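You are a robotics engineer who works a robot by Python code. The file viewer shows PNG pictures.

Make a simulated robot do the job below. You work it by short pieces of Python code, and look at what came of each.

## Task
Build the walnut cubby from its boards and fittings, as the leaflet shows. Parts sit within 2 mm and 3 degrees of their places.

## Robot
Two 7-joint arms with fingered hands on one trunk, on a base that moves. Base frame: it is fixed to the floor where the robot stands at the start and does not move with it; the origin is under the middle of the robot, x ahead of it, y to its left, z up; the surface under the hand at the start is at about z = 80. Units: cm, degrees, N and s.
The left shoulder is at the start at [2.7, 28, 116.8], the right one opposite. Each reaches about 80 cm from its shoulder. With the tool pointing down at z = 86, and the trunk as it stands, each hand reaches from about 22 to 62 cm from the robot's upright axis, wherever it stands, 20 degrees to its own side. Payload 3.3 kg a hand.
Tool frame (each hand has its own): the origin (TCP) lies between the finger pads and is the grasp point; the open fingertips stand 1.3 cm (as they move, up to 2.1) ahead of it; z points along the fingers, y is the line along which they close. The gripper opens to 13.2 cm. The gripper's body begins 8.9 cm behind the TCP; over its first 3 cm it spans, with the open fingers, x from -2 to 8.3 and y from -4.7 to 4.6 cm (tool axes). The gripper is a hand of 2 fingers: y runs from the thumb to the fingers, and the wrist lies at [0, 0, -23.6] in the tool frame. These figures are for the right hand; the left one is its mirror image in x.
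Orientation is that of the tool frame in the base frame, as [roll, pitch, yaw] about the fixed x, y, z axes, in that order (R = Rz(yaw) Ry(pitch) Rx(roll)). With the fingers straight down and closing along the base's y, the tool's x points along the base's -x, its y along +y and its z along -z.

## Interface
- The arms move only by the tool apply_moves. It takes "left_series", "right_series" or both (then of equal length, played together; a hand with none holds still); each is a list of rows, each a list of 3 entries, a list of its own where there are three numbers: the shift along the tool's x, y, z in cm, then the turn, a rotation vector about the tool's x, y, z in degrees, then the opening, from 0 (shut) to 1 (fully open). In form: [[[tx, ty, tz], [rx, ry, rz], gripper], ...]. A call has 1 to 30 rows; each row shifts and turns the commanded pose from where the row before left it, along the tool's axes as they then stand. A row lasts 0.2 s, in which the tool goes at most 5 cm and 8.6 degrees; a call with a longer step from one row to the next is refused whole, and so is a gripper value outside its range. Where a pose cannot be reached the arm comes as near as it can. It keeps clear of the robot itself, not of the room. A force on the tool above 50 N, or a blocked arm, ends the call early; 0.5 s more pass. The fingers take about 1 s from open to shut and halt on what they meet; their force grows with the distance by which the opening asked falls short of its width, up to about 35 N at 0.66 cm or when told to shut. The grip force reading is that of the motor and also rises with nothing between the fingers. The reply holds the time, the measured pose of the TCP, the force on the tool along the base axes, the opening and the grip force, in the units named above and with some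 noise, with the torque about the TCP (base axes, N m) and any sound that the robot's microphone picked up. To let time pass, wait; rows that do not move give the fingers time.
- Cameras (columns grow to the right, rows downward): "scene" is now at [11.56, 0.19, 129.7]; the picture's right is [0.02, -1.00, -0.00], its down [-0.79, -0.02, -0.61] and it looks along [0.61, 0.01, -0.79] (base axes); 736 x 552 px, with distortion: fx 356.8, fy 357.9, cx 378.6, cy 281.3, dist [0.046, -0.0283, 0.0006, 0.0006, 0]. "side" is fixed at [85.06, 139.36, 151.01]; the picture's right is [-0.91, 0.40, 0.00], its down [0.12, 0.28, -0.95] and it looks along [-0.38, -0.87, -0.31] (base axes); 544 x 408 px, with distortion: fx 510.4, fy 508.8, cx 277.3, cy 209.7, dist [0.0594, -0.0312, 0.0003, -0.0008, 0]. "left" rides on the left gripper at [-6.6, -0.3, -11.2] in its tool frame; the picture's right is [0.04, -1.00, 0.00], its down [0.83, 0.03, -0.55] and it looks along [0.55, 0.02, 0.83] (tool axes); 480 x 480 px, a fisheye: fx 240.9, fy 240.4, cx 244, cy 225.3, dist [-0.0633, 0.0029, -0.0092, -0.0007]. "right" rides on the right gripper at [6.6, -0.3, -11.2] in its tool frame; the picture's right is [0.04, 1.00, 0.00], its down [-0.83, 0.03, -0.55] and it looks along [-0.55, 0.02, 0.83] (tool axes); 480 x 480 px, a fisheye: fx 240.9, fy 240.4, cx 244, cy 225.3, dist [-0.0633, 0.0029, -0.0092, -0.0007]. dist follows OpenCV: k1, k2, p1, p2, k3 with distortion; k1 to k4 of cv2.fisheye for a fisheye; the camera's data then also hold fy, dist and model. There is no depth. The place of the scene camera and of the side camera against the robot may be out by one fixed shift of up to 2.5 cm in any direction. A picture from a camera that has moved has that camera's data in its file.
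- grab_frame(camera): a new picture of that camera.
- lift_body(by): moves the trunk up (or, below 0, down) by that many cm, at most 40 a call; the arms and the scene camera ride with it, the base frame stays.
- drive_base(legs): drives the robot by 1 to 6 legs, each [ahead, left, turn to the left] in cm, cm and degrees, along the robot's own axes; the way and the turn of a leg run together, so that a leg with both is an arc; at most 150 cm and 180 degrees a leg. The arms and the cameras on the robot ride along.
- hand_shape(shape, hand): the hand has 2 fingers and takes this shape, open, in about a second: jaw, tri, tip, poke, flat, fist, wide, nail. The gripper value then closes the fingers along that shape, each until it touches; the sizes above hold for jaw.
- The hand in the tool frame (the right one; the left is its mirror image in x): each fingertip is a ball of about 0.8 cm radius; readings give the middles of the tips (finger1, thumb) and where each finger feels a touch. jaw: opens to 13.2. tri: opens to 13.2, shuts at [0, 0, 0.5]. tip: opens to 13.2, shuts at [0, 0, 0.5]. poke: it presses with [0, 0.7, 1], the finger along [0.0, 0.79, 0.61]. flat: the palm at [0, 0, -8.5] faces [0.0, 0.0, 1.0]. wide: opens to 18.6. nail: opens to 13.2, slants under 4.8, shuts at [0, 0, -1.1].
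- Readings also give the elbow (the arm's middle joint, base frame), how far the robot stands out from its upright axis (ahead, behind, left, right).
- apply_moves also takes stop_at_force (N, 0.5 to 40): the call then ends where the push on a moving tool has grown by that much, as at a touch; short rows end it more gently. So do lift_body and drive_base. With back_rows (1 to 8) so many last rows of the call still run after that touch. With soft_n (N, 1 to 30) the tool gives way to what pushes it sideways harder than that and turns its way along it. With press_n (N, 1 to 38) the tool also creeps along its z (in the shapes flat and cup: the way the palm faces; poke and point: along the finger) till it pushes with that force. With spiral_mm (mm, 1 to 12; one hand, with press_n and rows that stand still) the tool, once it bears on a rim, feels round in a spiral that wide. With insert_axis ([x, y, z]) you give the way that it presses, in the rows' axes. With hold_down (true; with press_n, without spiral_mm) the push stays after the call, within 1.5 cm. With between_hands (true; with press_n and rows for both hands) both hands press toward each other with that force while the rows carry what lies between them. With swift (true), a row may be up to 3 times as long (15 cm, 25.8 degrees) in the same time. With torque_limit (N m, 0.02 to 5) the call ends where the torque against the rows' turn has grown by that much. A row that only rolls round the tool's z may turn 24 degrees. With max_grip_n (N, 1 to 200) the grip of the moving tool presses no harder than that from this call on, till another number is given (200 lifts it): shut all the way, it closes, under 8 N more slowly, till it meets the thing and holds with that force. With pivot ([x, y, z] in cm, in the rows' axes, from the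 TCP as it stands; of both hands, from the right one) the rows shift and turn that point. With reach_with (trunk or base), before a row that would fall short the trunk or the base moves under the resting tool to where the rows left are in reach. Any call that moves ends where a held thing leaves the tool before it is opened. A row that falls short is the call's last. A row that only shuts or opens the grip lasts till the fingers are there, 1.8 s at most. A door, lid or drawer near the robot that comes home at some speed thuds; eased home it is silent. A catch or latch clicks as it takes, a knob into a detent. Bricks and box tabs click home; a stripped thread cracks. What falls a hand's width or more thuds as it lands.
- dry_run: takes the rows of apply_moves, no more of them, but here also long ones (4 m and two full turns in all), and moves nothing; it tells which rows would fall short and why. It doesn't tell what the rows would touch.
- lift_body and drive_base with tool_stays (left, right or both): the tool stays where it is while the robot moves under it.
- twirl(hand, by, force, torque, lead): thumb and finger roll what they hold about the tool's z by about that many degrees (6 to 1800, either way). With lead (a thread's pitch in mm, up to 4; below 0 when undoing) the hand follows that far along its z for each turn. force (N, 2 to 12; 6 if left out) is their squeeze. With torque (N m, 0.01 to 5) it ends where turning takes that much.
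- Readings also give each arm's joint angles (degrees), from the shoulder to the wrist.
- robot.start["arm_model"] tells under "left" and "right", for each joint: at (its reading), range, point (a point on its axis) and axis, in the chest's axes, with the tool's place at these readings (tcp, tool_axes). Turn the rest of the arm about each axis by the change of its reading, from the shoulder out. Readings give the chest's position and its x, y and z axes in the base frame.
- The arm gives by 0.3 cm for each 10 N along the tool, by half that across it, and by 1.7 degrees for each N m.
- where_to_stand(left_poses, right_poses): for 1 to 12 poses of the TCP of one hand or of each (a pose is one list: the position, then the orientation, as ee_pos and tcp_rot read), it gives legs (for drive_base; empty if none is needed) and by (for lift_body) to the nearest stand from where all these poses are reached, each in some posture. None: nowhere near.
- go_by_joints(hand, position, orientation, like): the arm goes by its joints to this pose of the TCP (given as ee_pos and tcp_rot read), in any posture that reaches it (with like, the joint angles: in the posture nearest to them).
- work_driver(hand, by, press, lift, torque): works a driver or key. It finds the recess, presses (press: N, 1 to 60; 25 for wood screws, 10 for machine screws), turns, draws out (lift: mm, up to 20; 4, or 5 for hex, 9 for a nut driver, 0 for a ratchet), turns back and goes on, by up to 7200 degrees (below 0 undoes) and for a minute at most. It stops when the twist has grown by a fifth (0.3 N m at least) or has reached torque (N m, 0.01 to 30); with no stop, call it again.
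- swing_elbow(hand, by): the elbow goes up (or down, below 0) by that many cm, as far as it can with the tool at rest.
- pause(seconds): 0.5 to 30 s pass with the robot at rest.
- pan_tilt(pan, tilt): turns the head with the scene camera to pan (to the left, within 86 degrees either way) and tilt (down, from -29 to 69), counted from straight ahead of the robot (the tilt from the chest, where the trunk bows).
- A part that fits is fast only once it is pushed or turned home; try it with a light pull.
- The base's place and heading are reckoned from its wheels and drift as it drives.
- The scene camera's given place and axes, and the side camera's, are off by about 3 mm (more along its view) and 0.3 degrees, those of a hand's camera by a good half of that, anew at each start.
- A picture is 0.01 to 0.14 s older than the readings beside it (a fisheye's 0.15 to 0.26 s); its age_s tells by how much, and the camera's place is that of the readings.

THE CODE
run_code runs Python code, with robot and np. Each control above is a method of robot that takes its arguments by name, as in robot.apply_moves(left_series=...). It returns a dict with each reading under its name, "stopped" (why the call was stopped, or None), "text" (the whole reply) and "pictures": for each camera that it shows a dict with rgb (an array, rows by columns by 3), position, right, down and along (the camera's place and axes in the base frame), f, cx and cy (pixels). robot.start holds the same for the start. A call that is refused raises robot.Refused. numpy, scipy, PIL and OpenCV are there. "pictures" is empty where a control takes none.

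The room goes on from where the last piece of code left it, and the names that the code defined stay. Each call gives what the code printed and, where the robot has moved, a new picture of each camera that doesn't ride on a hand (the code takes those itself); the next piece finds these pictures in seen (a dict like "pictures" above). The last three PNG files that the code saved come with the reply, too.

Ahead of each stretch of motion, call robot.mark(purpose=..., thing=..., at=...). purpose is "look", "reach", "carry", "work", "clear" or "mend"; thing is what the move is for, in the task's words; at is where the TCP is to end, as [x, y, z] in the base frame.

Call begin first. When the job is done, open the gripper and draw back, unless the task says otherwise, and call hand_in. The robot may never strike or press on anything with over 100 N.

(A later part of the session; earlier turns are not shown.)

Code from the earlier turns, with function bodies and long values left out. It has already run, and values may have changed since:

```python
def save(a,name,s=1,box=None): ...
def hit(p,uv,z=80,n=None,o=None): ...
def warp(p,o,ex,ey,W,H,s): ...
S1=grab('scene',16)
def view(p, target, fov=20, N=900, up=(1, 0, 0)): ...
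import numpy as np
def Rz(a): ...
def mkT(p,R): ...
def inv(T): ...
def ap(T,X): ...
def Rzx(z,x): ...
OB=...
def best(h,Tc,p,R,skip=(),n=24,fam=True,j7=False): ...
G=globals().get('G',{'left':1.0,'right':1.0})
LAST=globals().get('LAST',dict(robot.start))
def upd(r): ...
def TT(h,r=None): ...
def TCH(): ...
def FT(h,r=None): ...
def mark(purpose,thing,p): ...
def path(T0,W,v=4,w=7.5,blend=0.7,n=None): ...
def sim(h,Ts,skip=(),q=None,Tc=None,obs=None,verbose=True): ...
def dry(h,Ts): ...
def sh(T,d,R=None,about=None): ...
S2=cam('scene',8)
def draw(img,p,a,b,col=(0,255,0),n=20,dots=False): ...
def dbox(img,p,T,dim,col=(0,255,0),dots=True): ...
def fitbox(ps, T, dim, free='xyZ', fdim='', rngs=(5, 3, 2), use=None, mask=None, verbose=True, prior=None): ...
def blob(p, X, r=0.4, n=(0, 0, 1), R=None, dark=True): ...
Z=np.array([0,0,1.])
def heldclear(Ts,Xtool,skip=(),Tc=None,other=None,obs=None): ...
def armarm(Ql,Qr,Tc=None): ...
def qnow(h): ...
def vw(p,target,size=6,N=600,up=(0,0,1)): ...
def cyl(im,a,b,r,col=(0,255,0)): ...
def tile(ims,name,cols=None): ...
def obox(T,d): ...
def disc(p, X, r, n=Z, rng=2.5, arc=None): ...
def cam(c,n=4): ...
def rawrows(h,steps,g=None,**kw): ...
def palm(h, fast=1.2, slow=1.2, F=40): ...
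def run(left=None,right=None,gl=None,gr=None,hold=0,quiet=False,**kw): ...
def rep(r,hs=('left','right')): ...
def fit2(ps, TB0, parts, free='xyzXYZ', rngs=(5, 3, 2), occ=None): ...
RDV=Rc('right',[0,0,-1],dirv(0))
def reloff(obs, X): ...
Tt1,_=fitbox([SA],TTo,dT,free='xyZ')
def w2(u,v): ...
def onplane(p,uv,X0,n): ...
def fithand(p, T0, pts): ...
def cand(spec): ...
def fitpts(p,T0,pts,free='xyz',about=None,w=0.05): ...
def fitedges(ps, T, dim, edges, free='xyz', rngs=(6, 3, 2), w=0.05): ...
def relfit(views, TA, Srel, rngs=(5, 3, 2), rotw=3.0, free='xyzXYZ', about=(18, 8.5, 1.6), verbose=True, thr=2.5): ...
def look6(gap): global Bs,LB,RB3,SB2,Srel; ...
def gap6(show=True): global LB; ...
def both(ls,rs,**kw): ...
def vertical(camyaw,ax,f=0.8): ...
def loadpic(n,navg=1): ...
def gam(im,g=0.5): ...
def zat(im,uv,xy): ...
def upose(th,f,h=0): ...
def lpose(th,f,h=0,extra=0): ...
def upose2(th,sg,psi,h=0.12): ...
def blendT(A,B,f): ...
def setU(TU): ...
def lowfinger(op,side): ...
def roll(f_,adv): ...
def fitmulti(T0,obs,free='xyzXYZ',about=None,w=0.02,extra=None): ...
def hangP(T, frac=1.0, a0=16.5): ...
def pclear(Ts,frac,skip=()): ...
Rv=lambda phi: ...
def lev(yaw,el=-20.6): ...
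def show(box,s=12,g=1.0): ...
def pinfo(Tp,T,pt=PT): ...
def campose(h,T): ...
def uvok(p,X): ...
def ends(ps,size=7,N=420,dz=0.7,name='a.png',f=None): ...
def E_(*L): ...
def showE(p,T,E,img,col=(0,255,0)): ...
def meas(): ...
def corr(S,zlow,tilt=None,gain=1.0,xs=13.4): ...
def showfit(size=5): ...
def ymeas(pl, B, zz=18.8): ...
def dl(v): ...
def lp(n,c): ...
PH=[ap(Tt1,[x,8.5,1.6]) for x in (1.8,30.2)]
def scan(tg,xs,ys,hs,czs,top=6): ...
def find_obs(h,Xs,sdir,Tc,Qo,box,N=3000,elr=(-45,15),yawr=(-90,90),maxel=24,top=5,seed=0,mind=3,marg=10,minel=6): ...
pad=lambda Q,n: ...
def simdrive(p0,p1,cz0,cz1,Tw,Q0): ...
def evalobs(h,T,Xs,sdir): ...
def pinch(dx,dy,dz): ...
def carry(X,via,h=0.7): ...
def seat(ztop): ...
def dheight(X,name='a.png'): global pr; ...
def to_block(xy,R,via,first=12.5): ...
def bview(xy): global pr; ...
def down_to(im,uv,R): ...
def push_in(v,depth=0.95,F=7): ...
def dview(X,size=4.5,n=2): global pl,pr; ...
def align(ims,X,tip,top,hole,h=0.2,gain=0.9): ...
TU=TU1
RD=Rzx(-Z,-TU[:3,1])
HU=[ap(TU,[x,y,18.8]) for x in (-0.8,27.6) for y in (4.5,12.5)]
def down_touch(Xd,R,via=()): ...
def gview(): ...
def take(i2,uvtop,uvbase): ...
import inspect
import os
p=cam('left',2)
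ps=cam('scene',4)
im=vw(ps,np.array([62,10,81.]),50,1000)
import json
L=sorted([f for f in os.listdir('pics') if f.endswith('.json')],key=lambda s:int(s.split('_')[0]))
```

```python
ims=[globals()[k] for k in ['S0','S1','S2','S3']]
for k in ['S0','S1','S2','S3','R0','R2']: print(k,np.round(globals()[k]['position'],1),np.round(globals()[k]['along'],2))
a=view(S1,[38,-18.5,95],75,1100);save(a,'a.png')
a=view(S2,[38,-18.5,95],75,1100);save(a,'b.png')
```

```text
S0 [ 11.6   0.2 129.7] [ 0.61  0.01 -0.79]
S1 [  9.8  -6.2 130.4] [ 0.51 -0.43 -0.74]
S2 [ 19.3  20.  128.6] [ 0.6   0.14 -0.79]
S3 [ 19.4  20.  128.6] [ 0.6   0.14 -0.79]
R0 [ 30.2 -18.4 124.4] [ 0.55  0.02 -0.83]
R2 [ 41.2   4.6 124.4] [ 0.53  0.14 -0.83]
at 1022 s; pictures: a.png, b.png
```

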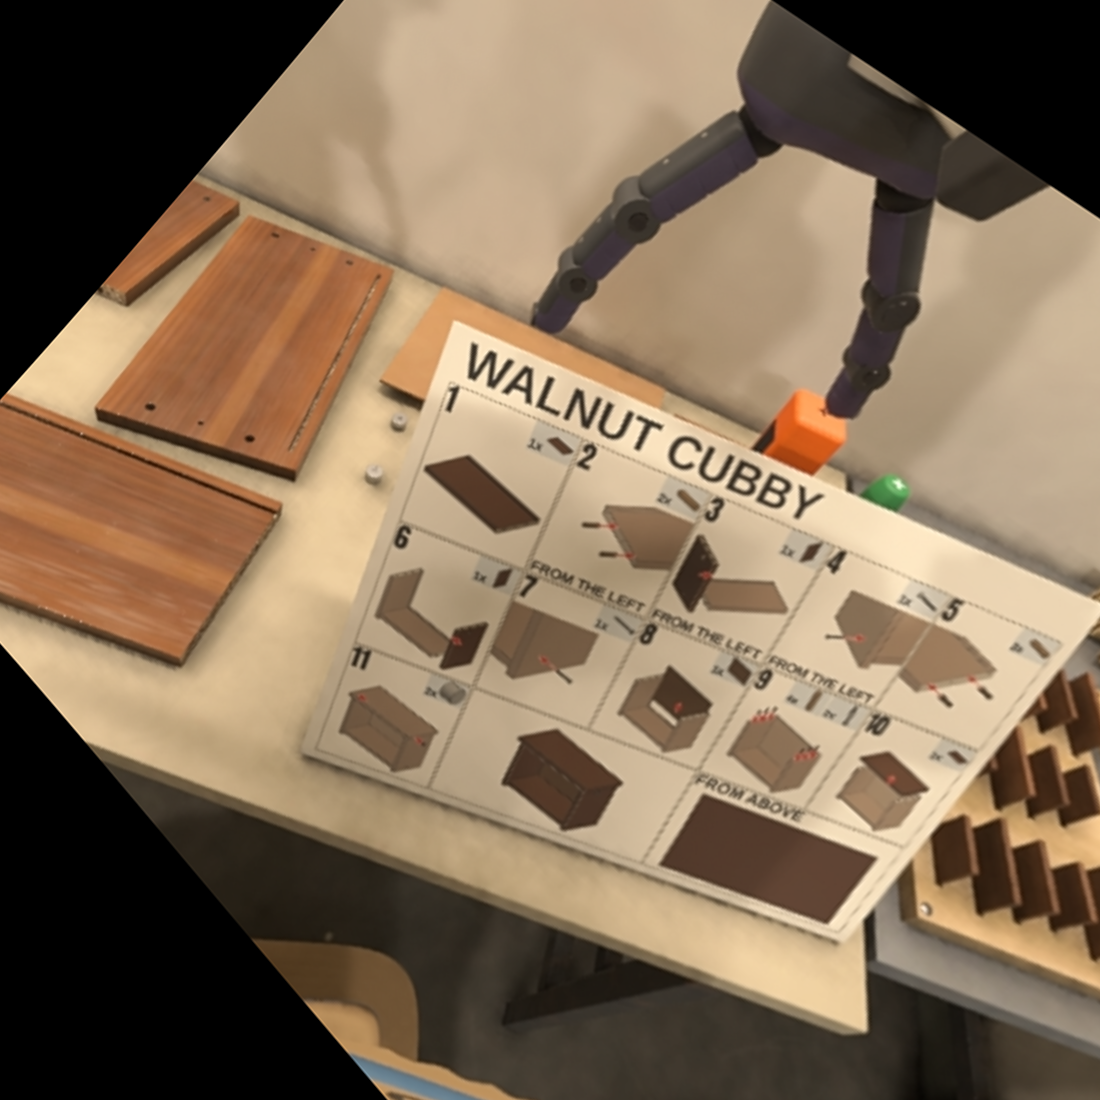

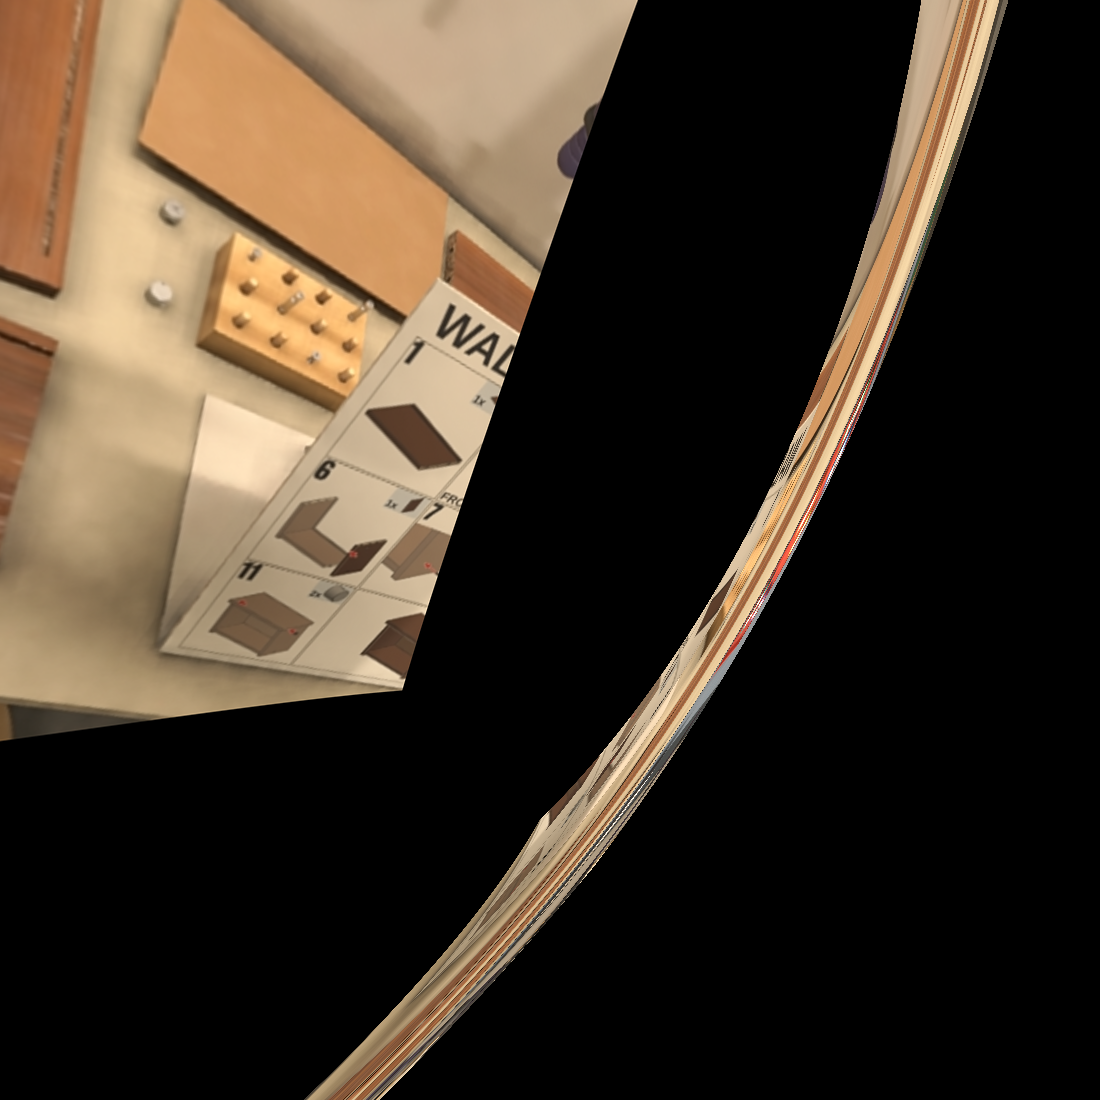

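```python
Tf,d=fitbox([ps],Tt1,[32,16,1.6],free='xyZ',verbose=2)
im=vw(ps,np.array([62,20,81.]),50,1000);dbox(im['rgb'],im,Tt1,np.array([32,16,1.6]))
Tt2=sh(Tt1,[-5.5,-2.3,0]);dbox(im['rgb'],im,Tt2,np.array([32,16,1.6]),col=(255,0,255))
save(im,'a.png')
print({k:(inv(v[0])[:3,3].round(1).tolist(),v[1].round(1).tolist()) for k,v in OB.items()})
print('corners in U',ap(inv(TU),ap(Tt2,[[0,16,0],[32,16,0]])).round(2))
print(RD.round(2),RDV.round(2))
Tc=TCH()
for nm,X in [('far',PH[1]+[-5.5,-2.3,17.5]),('near',PH[0]+[-5.5,-2.3,17.5]),('b1',np.array([55.4,-1.1,100])),('b2',np.array([58.3,-7,100])),('drv',np.array([56.2,-23.9,93.5]))]:
    for phi in (0,-45,-90,180,90):
        s,q,i=best('right',Tc,X,Rv(phi),skip=('drv','green','holder','block'),j7=True)
        print(nm,phi,round(s,1),None if q is None else q.round(),i)
```

```text
fit c [65.53 21.86 80.8 ] o [50.58 12.04 80.  ] rpy [0.   0.   6.73] dim [32.  16.   1.6] n 115 mad 0.14
    scene [(1, 48, 0.02), (2, 28, -0.03), (4, 13, -0.23), (7, 23, 0.16)]
{'leaf': ([36.0, -18.5, 93.0], [0.3, 21.2, 15.2]), 'sup1': ([37.0, -4.0, 87.0], [4.5, 1.0, 9.0]), 'sup2': ([39.0, -33.0, 89.0], [6.0, 1.0, 9.0]), 'wall': ([90.0, 0.0, 125.0], [5.0, 200.0, 125.0]), 'table': ([55.6, 6.5, 78.0], [29.4, 50.5, 2.0]), 'table2': ([60.0, 103.8, 75.0], [25.0, 46.2, 5.0]), 'drv': ([56.5, -23.1, 95.2], [2.5, 2.5, 7.2]), 'green': ([56.8, -32.0, 93.6], [1.4, 1.4, 5.6]), 'holder': ([56.8, -27.8, 84.0], [3.8, 9.2, 4.0]), 'block': ([55.2, -2.1, 81.6], [5.0, 6.3, 1.6]), 'tray': ([49.5, 73.8, 81.8], [12.5, 13.2, 1.8]), 'sup1b': ([39.0, -4.0, 82.0], [6.0, 1.0, 2.0]), 'top': ([65.4, 21.7, 80.8], [16.0, 8.0, 0.8]), 'bolt1': ([55.1, -0.6, 84.8], [0.6, 0.6, 1.9]), 'bolt2': ([58.0, -6.2, 84.8], [1.0, 1.0, 1.9]), 'printer': ([75.5, 69.5, 83.5], [7.5, 6.5, 3.5]), 'Ub':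 ([44.2, 37.3, 82.0], [13.4, 7.5, 0.8]), 'Ul': ([55.5, 45.8, 90.0], [10.0, 7.5, 0.8]), 'Ur': ([32.9, 28.7, 90.0], [10.0, 7.5, 0.8]), 'cam1': ([60.8, 6.8, 80.6], [0.7, 0.7, 0.6]), 'cam2': ([52.8, 7.3, 80.6], [0.8, 0.8, 0.6]), 'Uback': ([48.0, 32.2, 91.4], [13.9, 9.1, 0.2])}
corners in U [[  5.47  -1.18  -1.2 ]
 [ 33.02 -17.46  -1.2 ]]
[[ 0.6 -0.8 -0. ]
 [-0.8 -0.6 -0. ]
 [ 0.   0.  -1. ]] [[ 1.  0.  0.]
 [ 0. -1.  0.]
 [ 0.  0. -1.]]
far 0 8.5 [  98.   30. -134.   35.  -70.   36. -133.] (np.float64(2.1), 'wall', array([ 54.,  15., 132.]))
far -45 13.5 [  98.   30. -134.   35.  -70.   36.  -87.] (np.float64(4.2), 'wall', array([ 54.,  15., 132.]))
far -90 13.6 [  98.   30. -133.   35.  -70.   36.  -43.] (np.float64(4.3), 'wall', array([ 54.,  15., 132.]))
far 180 11.0 [  99.   30. -136.   38.  -68.   37.   50.] (np.float64(5.5), 'wall', array([ 54.,  15., 133.]))
far 90 10.3 [  96.   29. -130.   30.  -74.   34.  133.] (np.float64(4.3), 'wall', array([ 54.,  16., 132.]))
near 0 2.6 [ 126.   50. -144.  141.  -58.   -4.  -62.] (np.float64(4.7), 'Uback', array([ 52.,   3., 141.]))
near -45 2.6 [ 125.   51. -143.  141.  -58.   -4.  -17.] (np.float64(8.2), 'Uback', array([ 52.,   3., 140.]))
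near -90 2.6 [ 124.   52. -141.  141.  -60.   -4.   28.] (np.float64(5.0), 'Ur', array([ 52.,   2., 140.]))
near 180 2.5 [ 119.   55. -132.  141.  -66.   -4.  118.] (np.float64(4.7), 'Uback', array([ 53.,   1., 138.]))
near 90 2.7 [ 126.   50. -144.  141.  -58.   -4. -152.] (np.float64(5.0), 'Ur', array([ 52.,   3., 141.]))
b1 0 24.8 [   9.  115.  -37.  119.  -55.    9. -120.] (np.float64(9.8), 'leaf', array([ 43., -12., 142.]))
b1 -45 24.7 [  7. 115. -37. 119. -53.   9. -74.] (np.float64(6.4), 'leaf', array([ 43., -12., 142.]))
b1 -90 19.0 [-10. 128. -38. 121. -31.  12. -25.] (np.float64(4.8), 'leaf', array([ 44.,  -7., 147.]))
b1 180 22.4 [  7. 115. -37. 119. -53.   9.  61.] (np.float64(5.6), 'leaf', array([ 43., -12., 142.]))
b1 90 19.2 [  3. 118. -37. 120. -48.  10. 151.] (np.float64(4.8), 'leaf', array([ 43., -11., 143.]))
b2 0 25.3 [  -1.  122.  -46.  107.  -38.   18. -129.] (np.float64(12.5), 'leaf', array([ 43., -10., 144.]))
b2 -45 30.1 [  8. 117. -46. 106. -48.  16. -87.] (np.float64(9.3), 'leaf', array([ 42., -12., 142.]))
b2 -90 19.2 [-12. 128. -47. 108. -23.  20. -34.] (np.float64(7.6), 'leaf', array([ 44.,  -7., 146.]))
b2 180 26.3 [  1. 121. -45. 107. -40.  18.  51.] (np.float64(7.6), 'leaf', array([ 43., -11., 144.]))
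b2 90 30.5 [ 11. 115. -46. 106. -51.  15. 137.] (np.float64(7.6), 'leaf', array([ 42., -13., 142.]))
drv 0 35.7 [ -14.  111.  -75.   78.    0.   32. -136.] (np.float64(9.3), 'leaf', array([ 45., -12., 138.]))
drv -45 28.7 [   8.  109.  -80.   77.  -20.   31. -104.] (np.float64(7.2), 'sup2', array([ 42., -14., 138.]))
drv -90 28.2 [  2. 110. -79.  78. -15.  31. -56.] (np.float64(7.1), 'leaf', array([ 43., -13., 138.]))
drv 180 12.9 [  79.  107. -106.   67.  -66.   14.    0.] (np.float64(3.2), 'leaf', array([ 38., -18., 131.]))
drv 90 28.2 [ 28. 108. -87.  75. -35.  28. 111.] (np.float64(7.1), 'leaf', array([ 41., -16., 136.]))
at 1022 s; pictures: a.png
```

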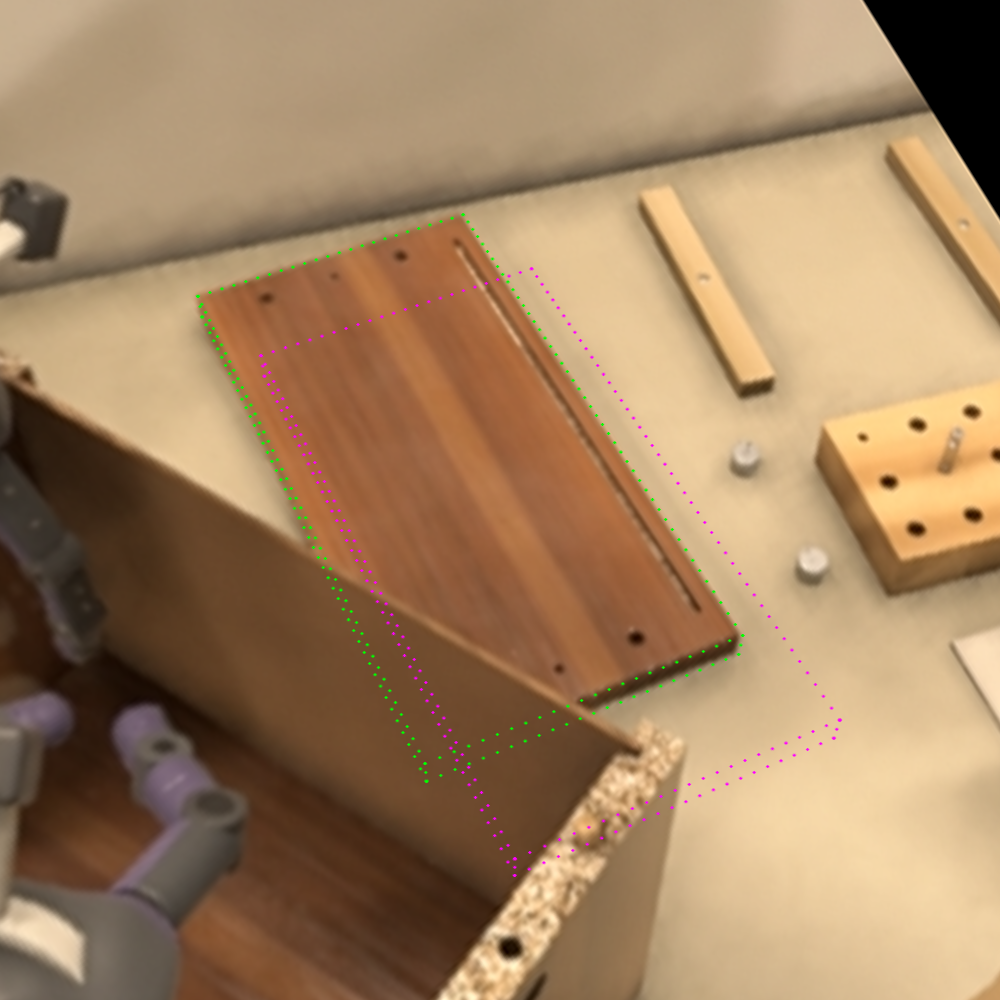

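```python
Tt1=Tf
T0=TT('right');Cb=ap(Tt1,[16,8,1.6]);R1=Rv(-70)
W=[mkT([T0[0,3],T0[1,3],104.5],RD),mkT([63.5,29,105],Rv(-60)),mkT([Cb[0],Cb[1]+0.5,93],R1),mkT([Cb[0],Cb[1],83.6],R1)]
Ts=path(T0,W,v=4,w=8,blend=0.5)
Q,E,c=sim('right',Ts,skip=('top',));heldclear(Ts[4:],np.array([[0,0,0],[0,5.8,0.5],[0,-5.8,0.5]]),skip=('top',));armarm(qnow('left')[None].repeat(len(Q),0),Q);print(dry('right',Ts).split('\n')[0])
print(np.array([T[:3,3] for T in Ts]).round(1).tolist(),c.round(1))
```

```text
sim right n 15 err 0.0@2 clear 2.2 Ul@0 margin 10 j5@7 qend [  83.   39. -127.   65.  -50.   11.  -40.]
held {'table': (3.1, 10), 'Ul': (4.6, 0), 'Uback': (3.6, 0)}
arm-arm 10.5@1
every row is in reach
[[57.6, 43.8, 93.4], [57.6, 43.8, 96.8], [57.6, 43.8, 100.6], [57.9, 43.1, 103.7], [59.0, 40.3, 104.6], [60.4, 36.8, 104.7], [61.8, 33.3, 104.8], [63.1, 29.9, 104.5], [63.9, 27.6, 102.3], [64.5, 25.7, 99.1], [65.1, 23.9, 95.7], [65.5, 22.5, 92.3], [65.5, 22.1, 88.6], [65.5, 21.9, 85.1], [65.5, 21.9, 83.6]] [ 2.2  2.3  4.3  6.7  7.2  8.   9.9 12.  12.6 13.  13.6 13.1 11.7  8.2  6.7]
at 1022 s; pictures: scene, side
```

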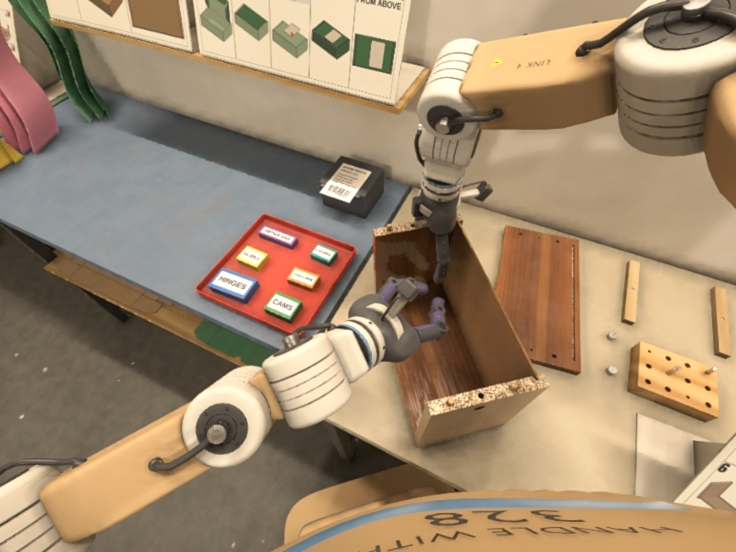

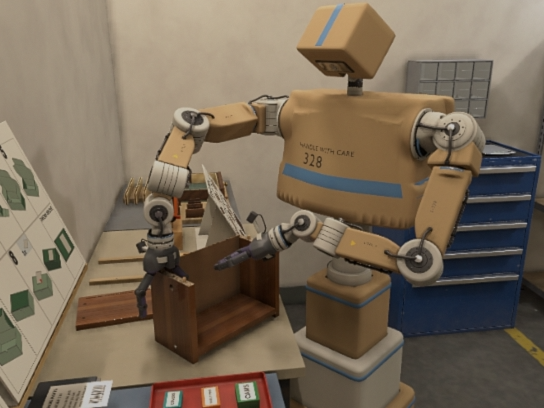

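```python
mark("reach","top board",Ts[-1][:3,3])
r=run(right=Ts,gr=[0.75]*5+[0.45],hold=1)
pr=cam('right',3);ps=cam('scene',3)
save(pr,'a.png');im=vw(ps,np.array([HU[2][0]-2.4,HU[2][1]+3.2,100.5]),18,700);save(im,'b.png')
pl=cam('left',2);im=vw(pl,np.array([HU[2][0]-2.4,HU[2][1]+3.2,100.5]),18,700)
for X in HU[2:]: cyl(im,X,X+1.05*Z,0.4)
save(gam(im,0.75),'c.png')
```

```text
t 1025.2 stopped: None chest z 130.64 {}
  right p [65.52 21.51 83.33] z [-0.002, -0.004, -1.0] y [-0.939, -0.344, 0.003] F [-0.7 -0.4 -0.4] M [ 0.03 -0.03 -0.04] open 5.9 gf 0.1 tips [[0.02, 3.82, -0.35], [0.03, -3.83, -0.37]] q [83, 41, -125, 67, -51, 9, -40]
at 1025 s; pictures: scene, side, a.png, b.png, c.png
```

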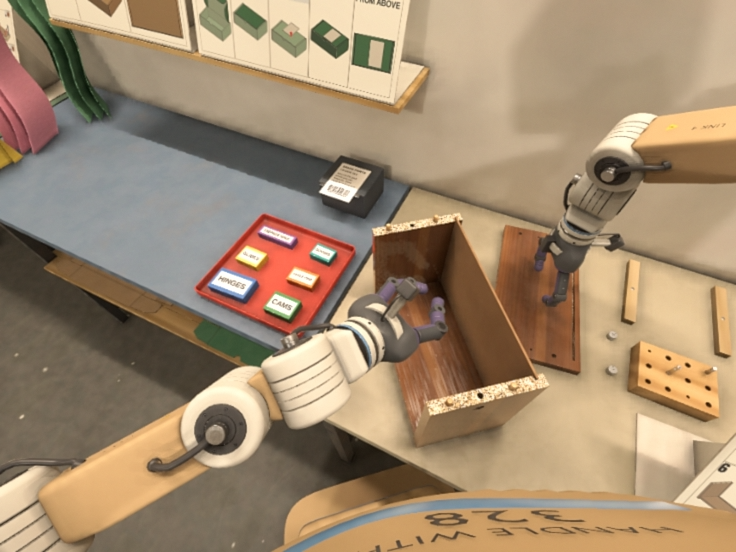

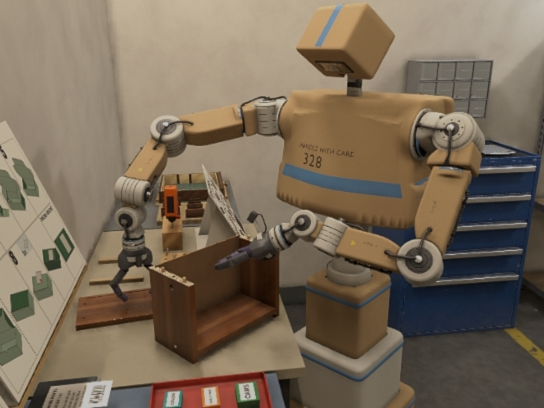

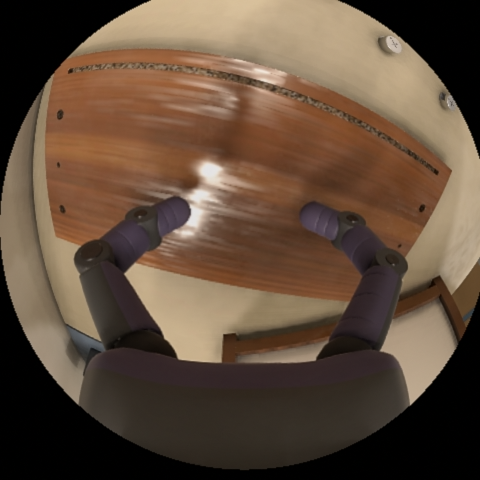

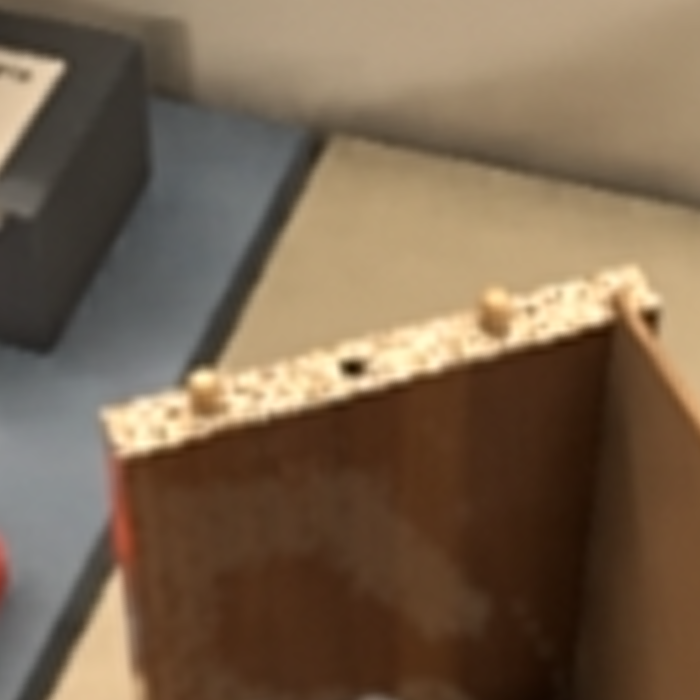

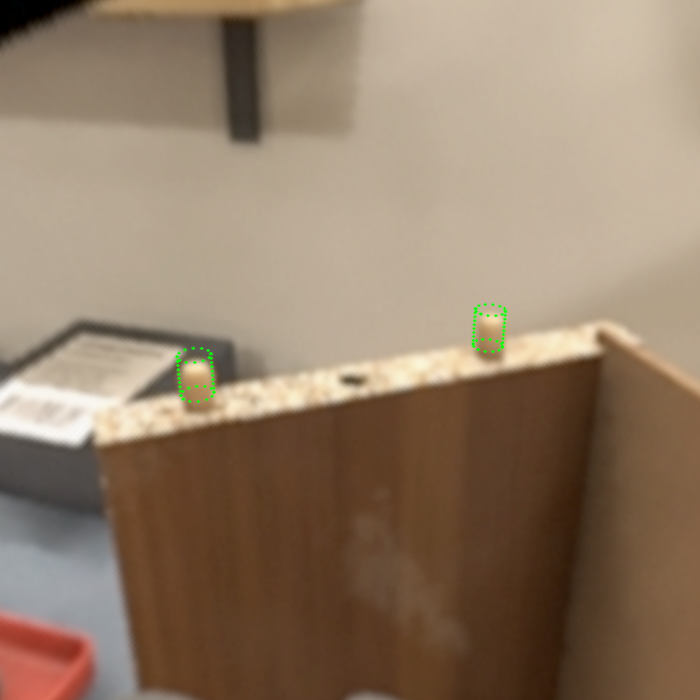

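```python
prA=pr
T0=TT('right');mark("carry","top board",T0[:3,3]+[-5.5,-2.4,-1.3])
r=rawrows('right',[[0,0,0.45]]*2+[[0,0,0.15]]*6,stop_at_force=8);print(TT('right')[:3,3].round(2),FT('right')[0].round(1),r['stopped'])
T0=TT('right');Ts=[T0]*2+path(T0,[sh(T0,[-5.5,-2.4,0])],v=0.8)
r=run(right=Ts,press_n=13,hold=1)
pr=cam('right',3);ps=cam('scene',3)
Tt2,d=fitbox([ps],sh(Tt1,[-5.5,-2.4,0]),[32,16,1.6],free='xyZ',verbose=2)
dbox(pr['rgb'],pr,Tt2,np.array([32,16,1.6]));save(pr,'a.png')
```

```text
[65.5  21.63 82.23] [-0.3 -0.6  4. ] stopped in row 8 (right hand): the force on the tool changed by as much as was asked; the commanded pose now lies on the row's line, as far along as the tool got
t 1030.0 stopped: None chest z 130.7 {'right_touch': [[0.04, 3.6, 0.53], [0.11, -3.76, 0.64]]}
  right p [60.09 19.37 82.17] z [0.005, 0.006, -1.0] y [-0.941, -0.339, -0.007] F [ 4.5  2.6 12.5] M [-0.01 -0.02  0.04] open 5.88 gf 0.1 tips [[0.12, 3.75, -0.35], [0.08, -3.8, -0.46]] q [82, 49, -124, 85, -49, -3, -35]
fit c [59.72 19.76 80.8 ] o [44.52 10.32 80.  ] rpy [0.   0.   5.28] dim [32.  16.   1.6] n 72 mad 0.59
    scene [(1, 33, 0.62), (2, 24, -0.31), (4, 7, 0.06), (7, 5, -0.2)]
at 1030 s; pictures: scene, side, a.png
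```

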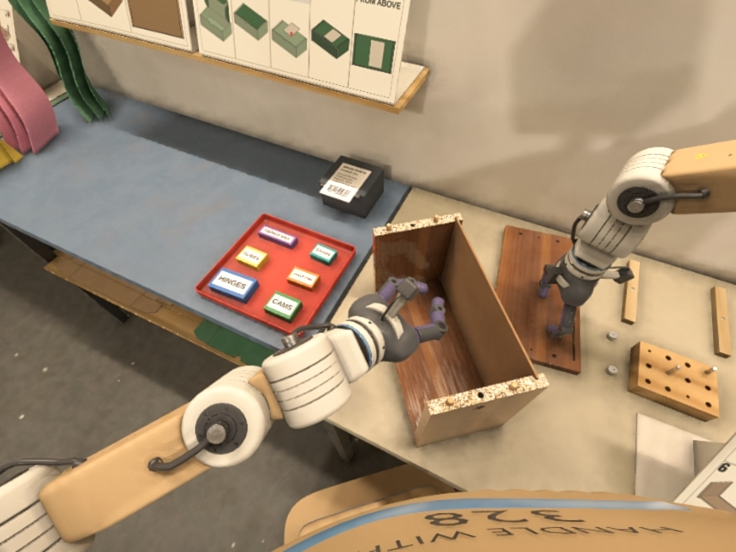

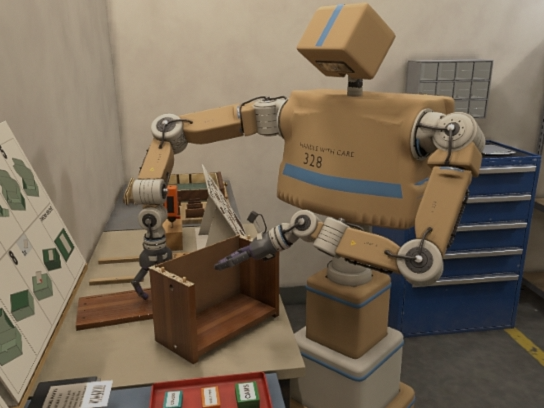

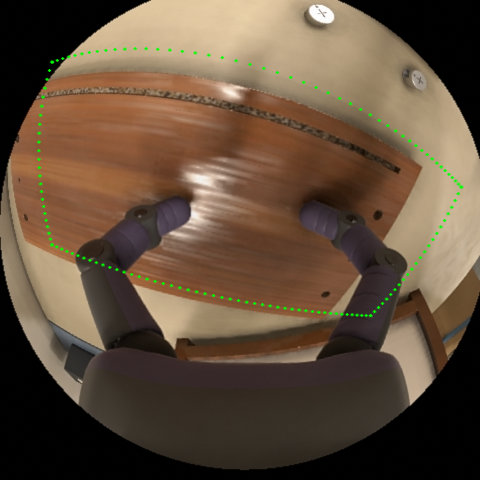

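```python
T0=TT('right');mark("mend","top board",T0[:3,3]+[0,0,0.8])
r=rawrows('right',[[0,0,-1.2],[0,0,-1.1]])
r=upd(robot.hand_shape(shape='jaw',hand='right'));G['right']=1.0;rep(r,'right')
r=rawrows('right',[[0,0,0.3]]*2+[[0,0,0.15]]*9,g=0.8,stop_at_force=8,max_grip_n=200);print(TT('right')[:3,3].round(2),FT('right')[0].round(1),r['stopped'],r.get('right_touch'),r['right_fingertips'])
T0=TT('right');mark("carry","top board",T0[:3,3]+[-5.5,-2.4,0])
Ts=[T0]*2+path(T0,[sh(T0,[-2.3,-1.0,0])],v=0.7)
r=run(right=Ts,press_n=15,hold=0)
pr=cam('right',3);ps=cam('scene',3)
dbox(pr['rgb'],pr,Tt1,np.array([32,16,1.6]));save(pr,'a.png')
```

```text
t 1032.3 stopped: None chest z 130.69 {}
  right p [59.88 19.14 83.97] z [-0.008, 0.001, -1.0] y [-0.941, -0.339, 0.007] F [ 1.  -0.7  0.2] M [-0.01  0.02  0.02] open 12.34 gf 0.0 tips [[-0.05, 7.09, 0.56], [0.08, -7.03, 0.61]] q [84, 51, -123, 88, -52, -3, -34]
[59.74 19.27 83.03] [ 0.2 -0.6  8.6] stopped in row 9 (right hand): the force on the tool changed by as much as was asked; the commanded pose now lies on the row's line, as far along as the tool got [[-0.12, 5.57, 1.47], [0.23, -5.76, 1.37]] [[0.02, 5.26, 0.57], [0.02, -5.35, 0.64]]
t 1036.6 stopped: None chest z 130.69 {'right_touch': [[-0.11, 5.61, 1.38], [0.06, -6.69, 1.24]]}
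  right p [57.71 18.44 82.89] z [-0.017, -0.0, -1.0] y [-0.94, -0.34, 0.016] F [ 4.2  3.9 15.6] M [-0.11  0.5  -0.18] open 9.41 gf 0.8 tips [[0.02, 5.26, 0.57], [0.0, -6.09, 0.37]] q [82, 52, -122, 92, -51, -6, -33]
at 1037 s; pictures: scene, side, a.png
```

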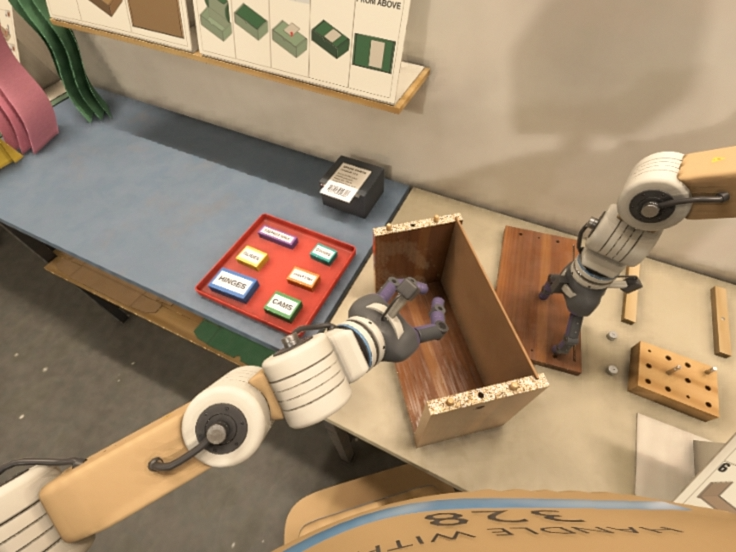

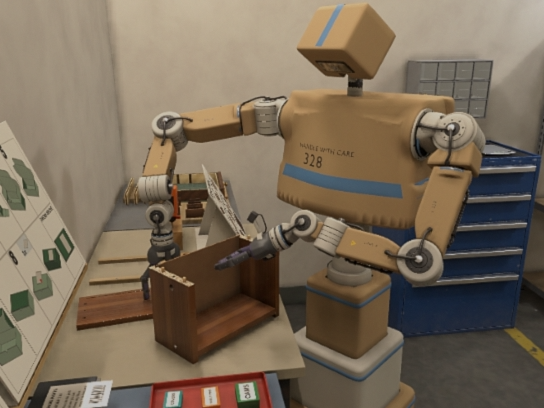

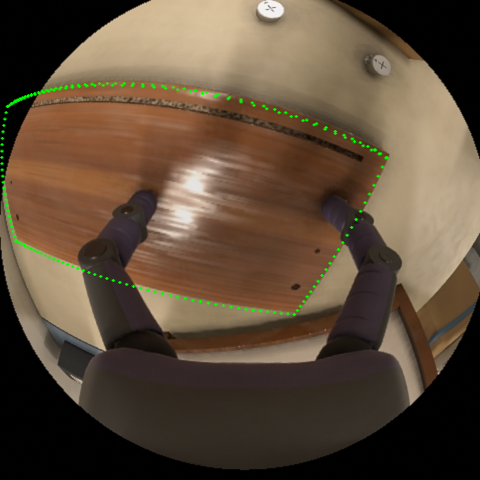

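```python
Tf,d=fitbox([ps,pr],Tt1,[32,16,1.6],free='xyZ',verbose=2);Tt1=Tf
ex=Tt1[:3,0];ey=Tt1[:3,1];a=np.radians(28)
zt=np.sin(a)*ex-np.cos(a)*Z;Rh=Rzx(zt,-ex)
tip=ap(Tt1,[32+1.7,9.5,1.05]);Th=mkT(tip-0.6*zt,Rh)
T0=TT('right')
W=[sh(T0,[0.5,0.3,3]),sh(Th,[-1.5,0,5]),sh(Th,[0,0,2.2])]
Ts=path(T0,W,v=4,w=8,blend=0.5)
Q,E,c=sim('right',Ts,skip=('top',));heldclear(Ts+[Th],np.array([[0,5.3,0.6],[0,-5.3,0.6]]),skip=());print(dry('right',Ts+[Th]).split('\n')[0])
print(Th[:3,3],np.array([T[:3,3] for T in Ts]).round(1).tolist(),c.round(1))
im=vw(ps,np.array([82,22,81.]),26,800)
for x in (85,86): draw(im['rgb'],im,np.array([x,10,80.]),np.array([x,35,80.]),dots=True)
save(im,'a.png')
```

```text
fit c [65.39 21.77 80.8 ] o [50.46 11.91 80.  ] rpy [0.   0.   6.86] dim [32.  16.   1.6] n 199 mad 0.27
    scene [(1, 30, 0.03), (2, 29, -0.05), (4, 13, -0.24), (7, 24, 0.19)]
    right [(0, 28, 0.24), (3, 44, -0.62), (5, 23, 0.04), (7, 5, 0.6)]
sim right n 17 err 0.0@16 clear 2.7 wall@16 margin 11 j4@16 qend [  68.   20. -129.   13.  -32.   14.   54.]
held {'wall': (1.6, 16), 'table': (1.0, 17), 'top': (1.6, 17)}
every row is in reach
[82.5  25.34 81.58] [[58.0, 18.6, 84.1], [59.1, 19.0, 85.7], [60.6, 19.4, 86.0], [62.3, 19.9, 86.0], [63.9, 20.4, 86.1], [65.5, 20.9, 86.1], [67.2, 21.3, 86.2], [68.8, 21.8, 86.2], [70.4, 22.3, 86.3], [72.1, 22.8, 86.3], [73.7, 23.2, 86.4], [75.3, 23.7, 86.4], [77.0, 24.2, 86.5], [78.6, 24.6, 86.5], [80.3, 25.1, 86.4], [81.8, 25.3, 84.9], [82.5, 25.3, 83.8]] [7.2 8.8 8.9 8.8 8.7 8.6 8.6 8.6 8.6 8.6 7.9 7.  6.2 5.4 4.5 3.3 2.7]
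at 1037 s; pictures: scene, side, a.png
```

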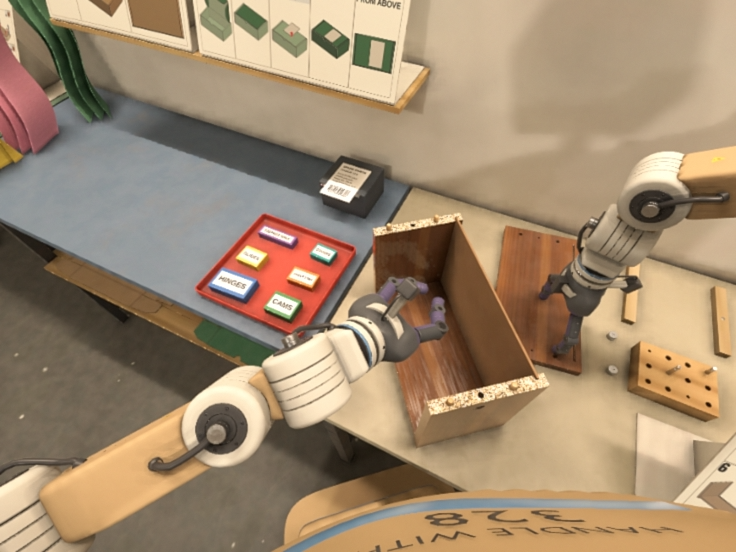

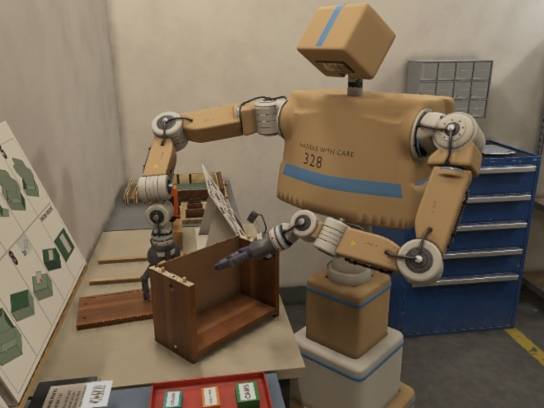

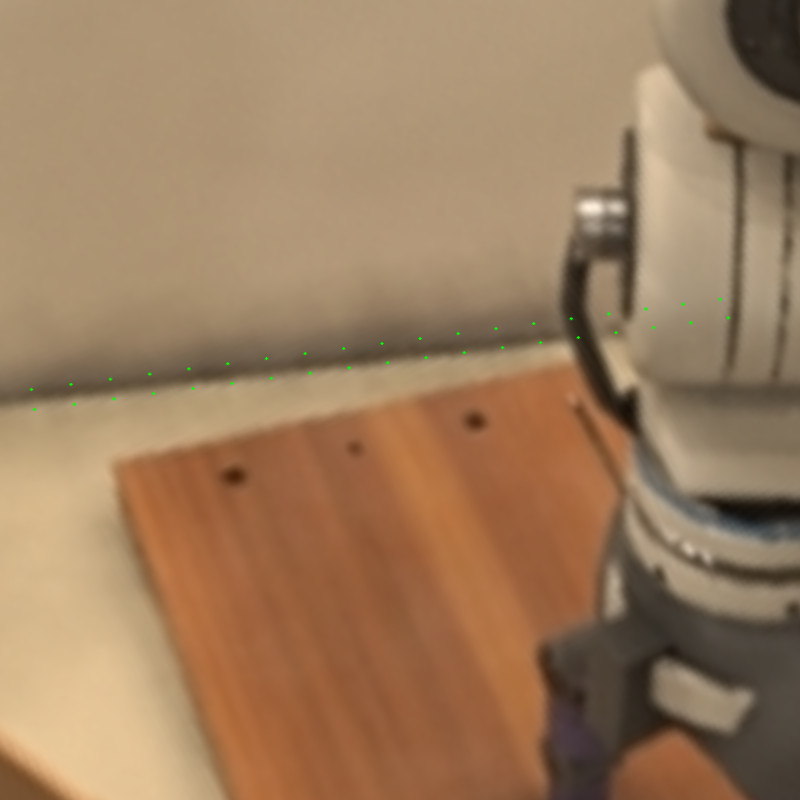

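```python
a=np.radians(32);zt=np.sin(a)*ex-np.cos(a)*Z;Rh=Rzx(zt,-ex)
tip=ap(Tt1,[32+1.7,9.5,1.05]);Th=mkT(tip-0.6*zt,Rh)
W=[sh(T0,[0.5,0.3,3]),sh(Th,[-2,0,5]),sh(Th,[-0.2,0,2.0])]
Ts=path(T0,W,v=4,w=8,blend=0.5);Q,E,c=sim('right',Ts,skip=('top',))
mark("reach","top board",Th[:3,3])
r=run(right=Ts,gr=[0.8,0.8,0.72],hold=1)
pr=cam('right',3);dbox(pr['rgb'],pr,Tt1,np.array([32,16,1.6]));save(pr,'a.png')
T=TT('right');print(ap(inv(Tt1),ap(T,r['right_fingertips'])).round(2))
```

```text
sim right n 17 err 0.0@16 clear 3.2 wall@16 margin 25 j3@0 qend [  66.   30. -101.   31.  -34.  -11.   36.]
t 1041.2 stopped: None chest z 130.86 {}
  right p [82.08 25.11 83.29] z [0.535, 0.061, -0.842] y [-0.119, 0.993, -0.004] F [-0.1  0.6  0.5] M [-0.    0.01 -0.02] open 9.3 gf 0.0 tips [[-0.06, 5.57, 0.55], [-0.06, -5.58, 0.47]] q [65, 34, -98, 38, -34, -16, 35]
[[33.31 14.89  2.83]
 [33.27  3.74  2.95]]
at 1041 s; pictures: scene, side, a.png
```

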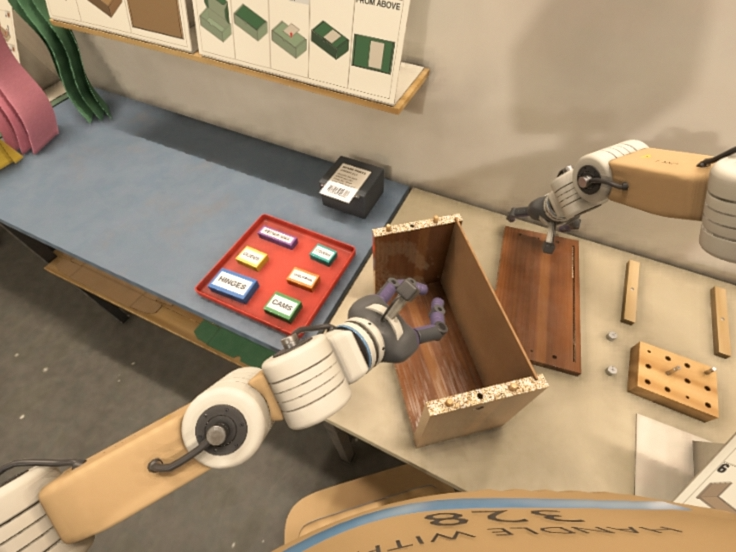

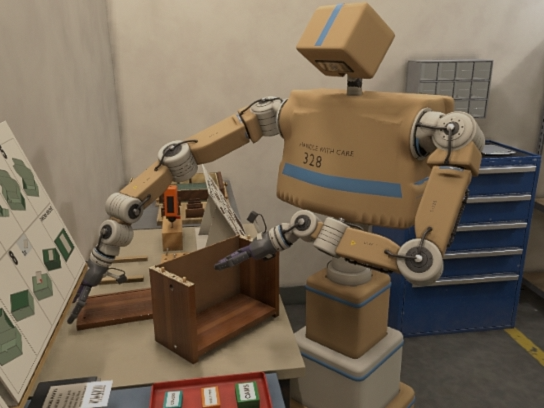

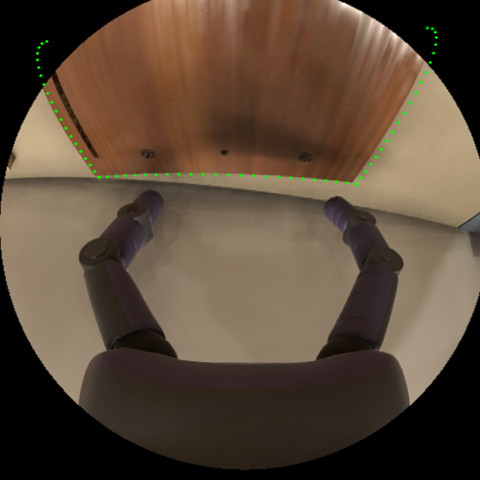

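```python
T0=TT('right');T1=sh(T0,0.4*ex-1.72*Z)
r=run(right=path(T0,[sh(T0,0.35*ex-0.7*Z),T1],v=0.5),stop_at_force=5,quiet=True);print(r['stopped'],ap(inv(Tt1),ap(TT('right'),r['right_fingertips'])).round(2),FT('right')[0].round(1))
if not r['stopped']:
    T0=TT('right');T1=sh(T0,-5.8*ex,Rz(3.5));mark("carry","top board",T1[:3,3])
    r=run(right=path(T0,[T1],v=0.6),stop_at_force=12,hold=1)
pr=cam('right',3);ps=cam('scene',3)
Tg=sh(Tt1,-5.4*ex,Rz(3.5),about=ap(Tt1,[32,9.5,0]))
dbox(pr['rgb'],pr,Tg,np.array([32,16,1.6]));save(pr,'a.png')
```

```text
None [[33.84 14.94  1.18]
 [33.81  3.79  1.3 ]] [-0.1 -0.  -0.6]
t 1046.1 stopped: None chest z 130.8 {'right_touch': [[0.69, 5.77, -0.18], [0.77, -5.73, -0.27]]}
  right p [76.78 24.49 81.67] z [0.528, 0.098, -0.843] y [-0.18, 0.984, 0.001] F [ 1.5 -0.7  1.1] M [ 0.04  0.01 -0.02] open 9.33 gf 0.0 tips [[-0.01, 5.64, 0.48], [-0.06, -5.58, 0.47]] q [64, 44, -102, 62, -30, -27, 41]
at 1046 s; pictures: scene, side, a.png
```

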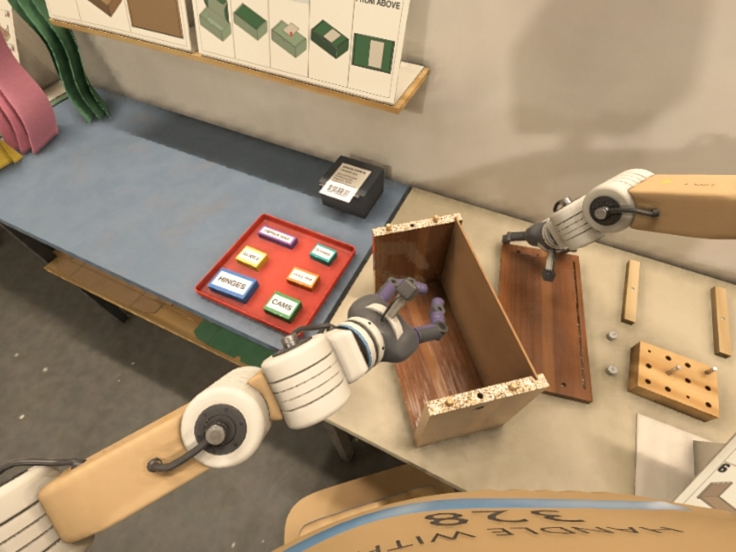

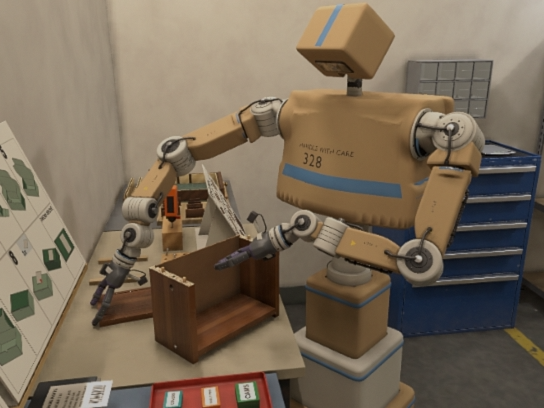

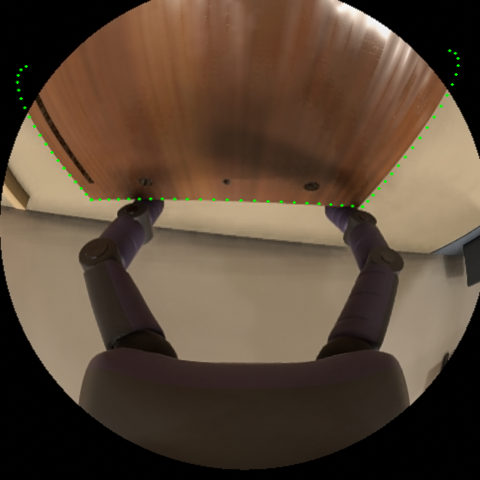

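```python
DT=np.array([32,16,1.6])
Tt2,d=fitbox([ps,pr],Tg,DT,free='xyZ',verbose=2)
OB['top']=obox(Tt2,DT) if 'obox' in globals() else None
print(inv(OB['top'][0])[:3,3],OB['top'][1])
for p_,T_ in ((pr,Tt2),(prA,Tt1),(ps,Tt2)):
    out=[]
    for x in (1.8,30.2):
        for y,rr in ((4,0.4),(8.5,0.25),(12.5,0.4)):
            X=ap(T_,[x,y,1.6])
            try: out.append(ap(inv(T_),blob(p_,X,rr,R=1.1))[:2].round(2).tolist())
            except Exception as e: out.append(None)
    print(p_['name'],out)
print('corner in U',ap(inv(TU),ap(Tt2,[0,16,0])))
print('HU in U',ap(inv(TU),np.array(HU)).round(2))
ims=[vw(ps,np.array([56.8,-4,85.]),12,600),vw(cam('side',6),np.array([56.8,-4,85.]),14,600)]
tile(ims,'a.png')
```

```text
fit c [60.38 20.33 80.8 ] o [46.02  9.67 80.  ] rpy [ 0.    0.   10.02] dim [32.  16.   1.6] n 153 mad 0.16
    scene [(1, 48, 0.03), (2, 22, -0.23), (4, 20, -0.63), (7, 22, -0.08)]
    right [(1, 9, -0.09), (3, 5, 0.22), (7, 24, 0.2)]
[60.38 20.33 80.8 ] [16.   8.   0.8]
right [[nan, nan], [nan, nan], [nan, nan], [31.08, 3.89], [30.16, 8.28], [30.12, 12.27]]
right [[2.03, 4.38], [2.11, 9.97], [3.07, 11.84], [30.2, 4.29], [30.22, 8.19], [30.25, 12.16]]
scene [[1.97, 4.49], [2.44, 9.76], [1.69, 11.42], [31.25, 4.35], [28.84, 9.13], [29.93, 12.55]]
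corner in U [ 5.48 -1.36 -1.2 ]
HU in U [[-0.8  4.5 18.8]
 [-0.8 12.5 18.8]
 [27.6  4.5 18.8]
 [27.6 12.5 18.8]]
at 1046 s; pictures: a.png
```

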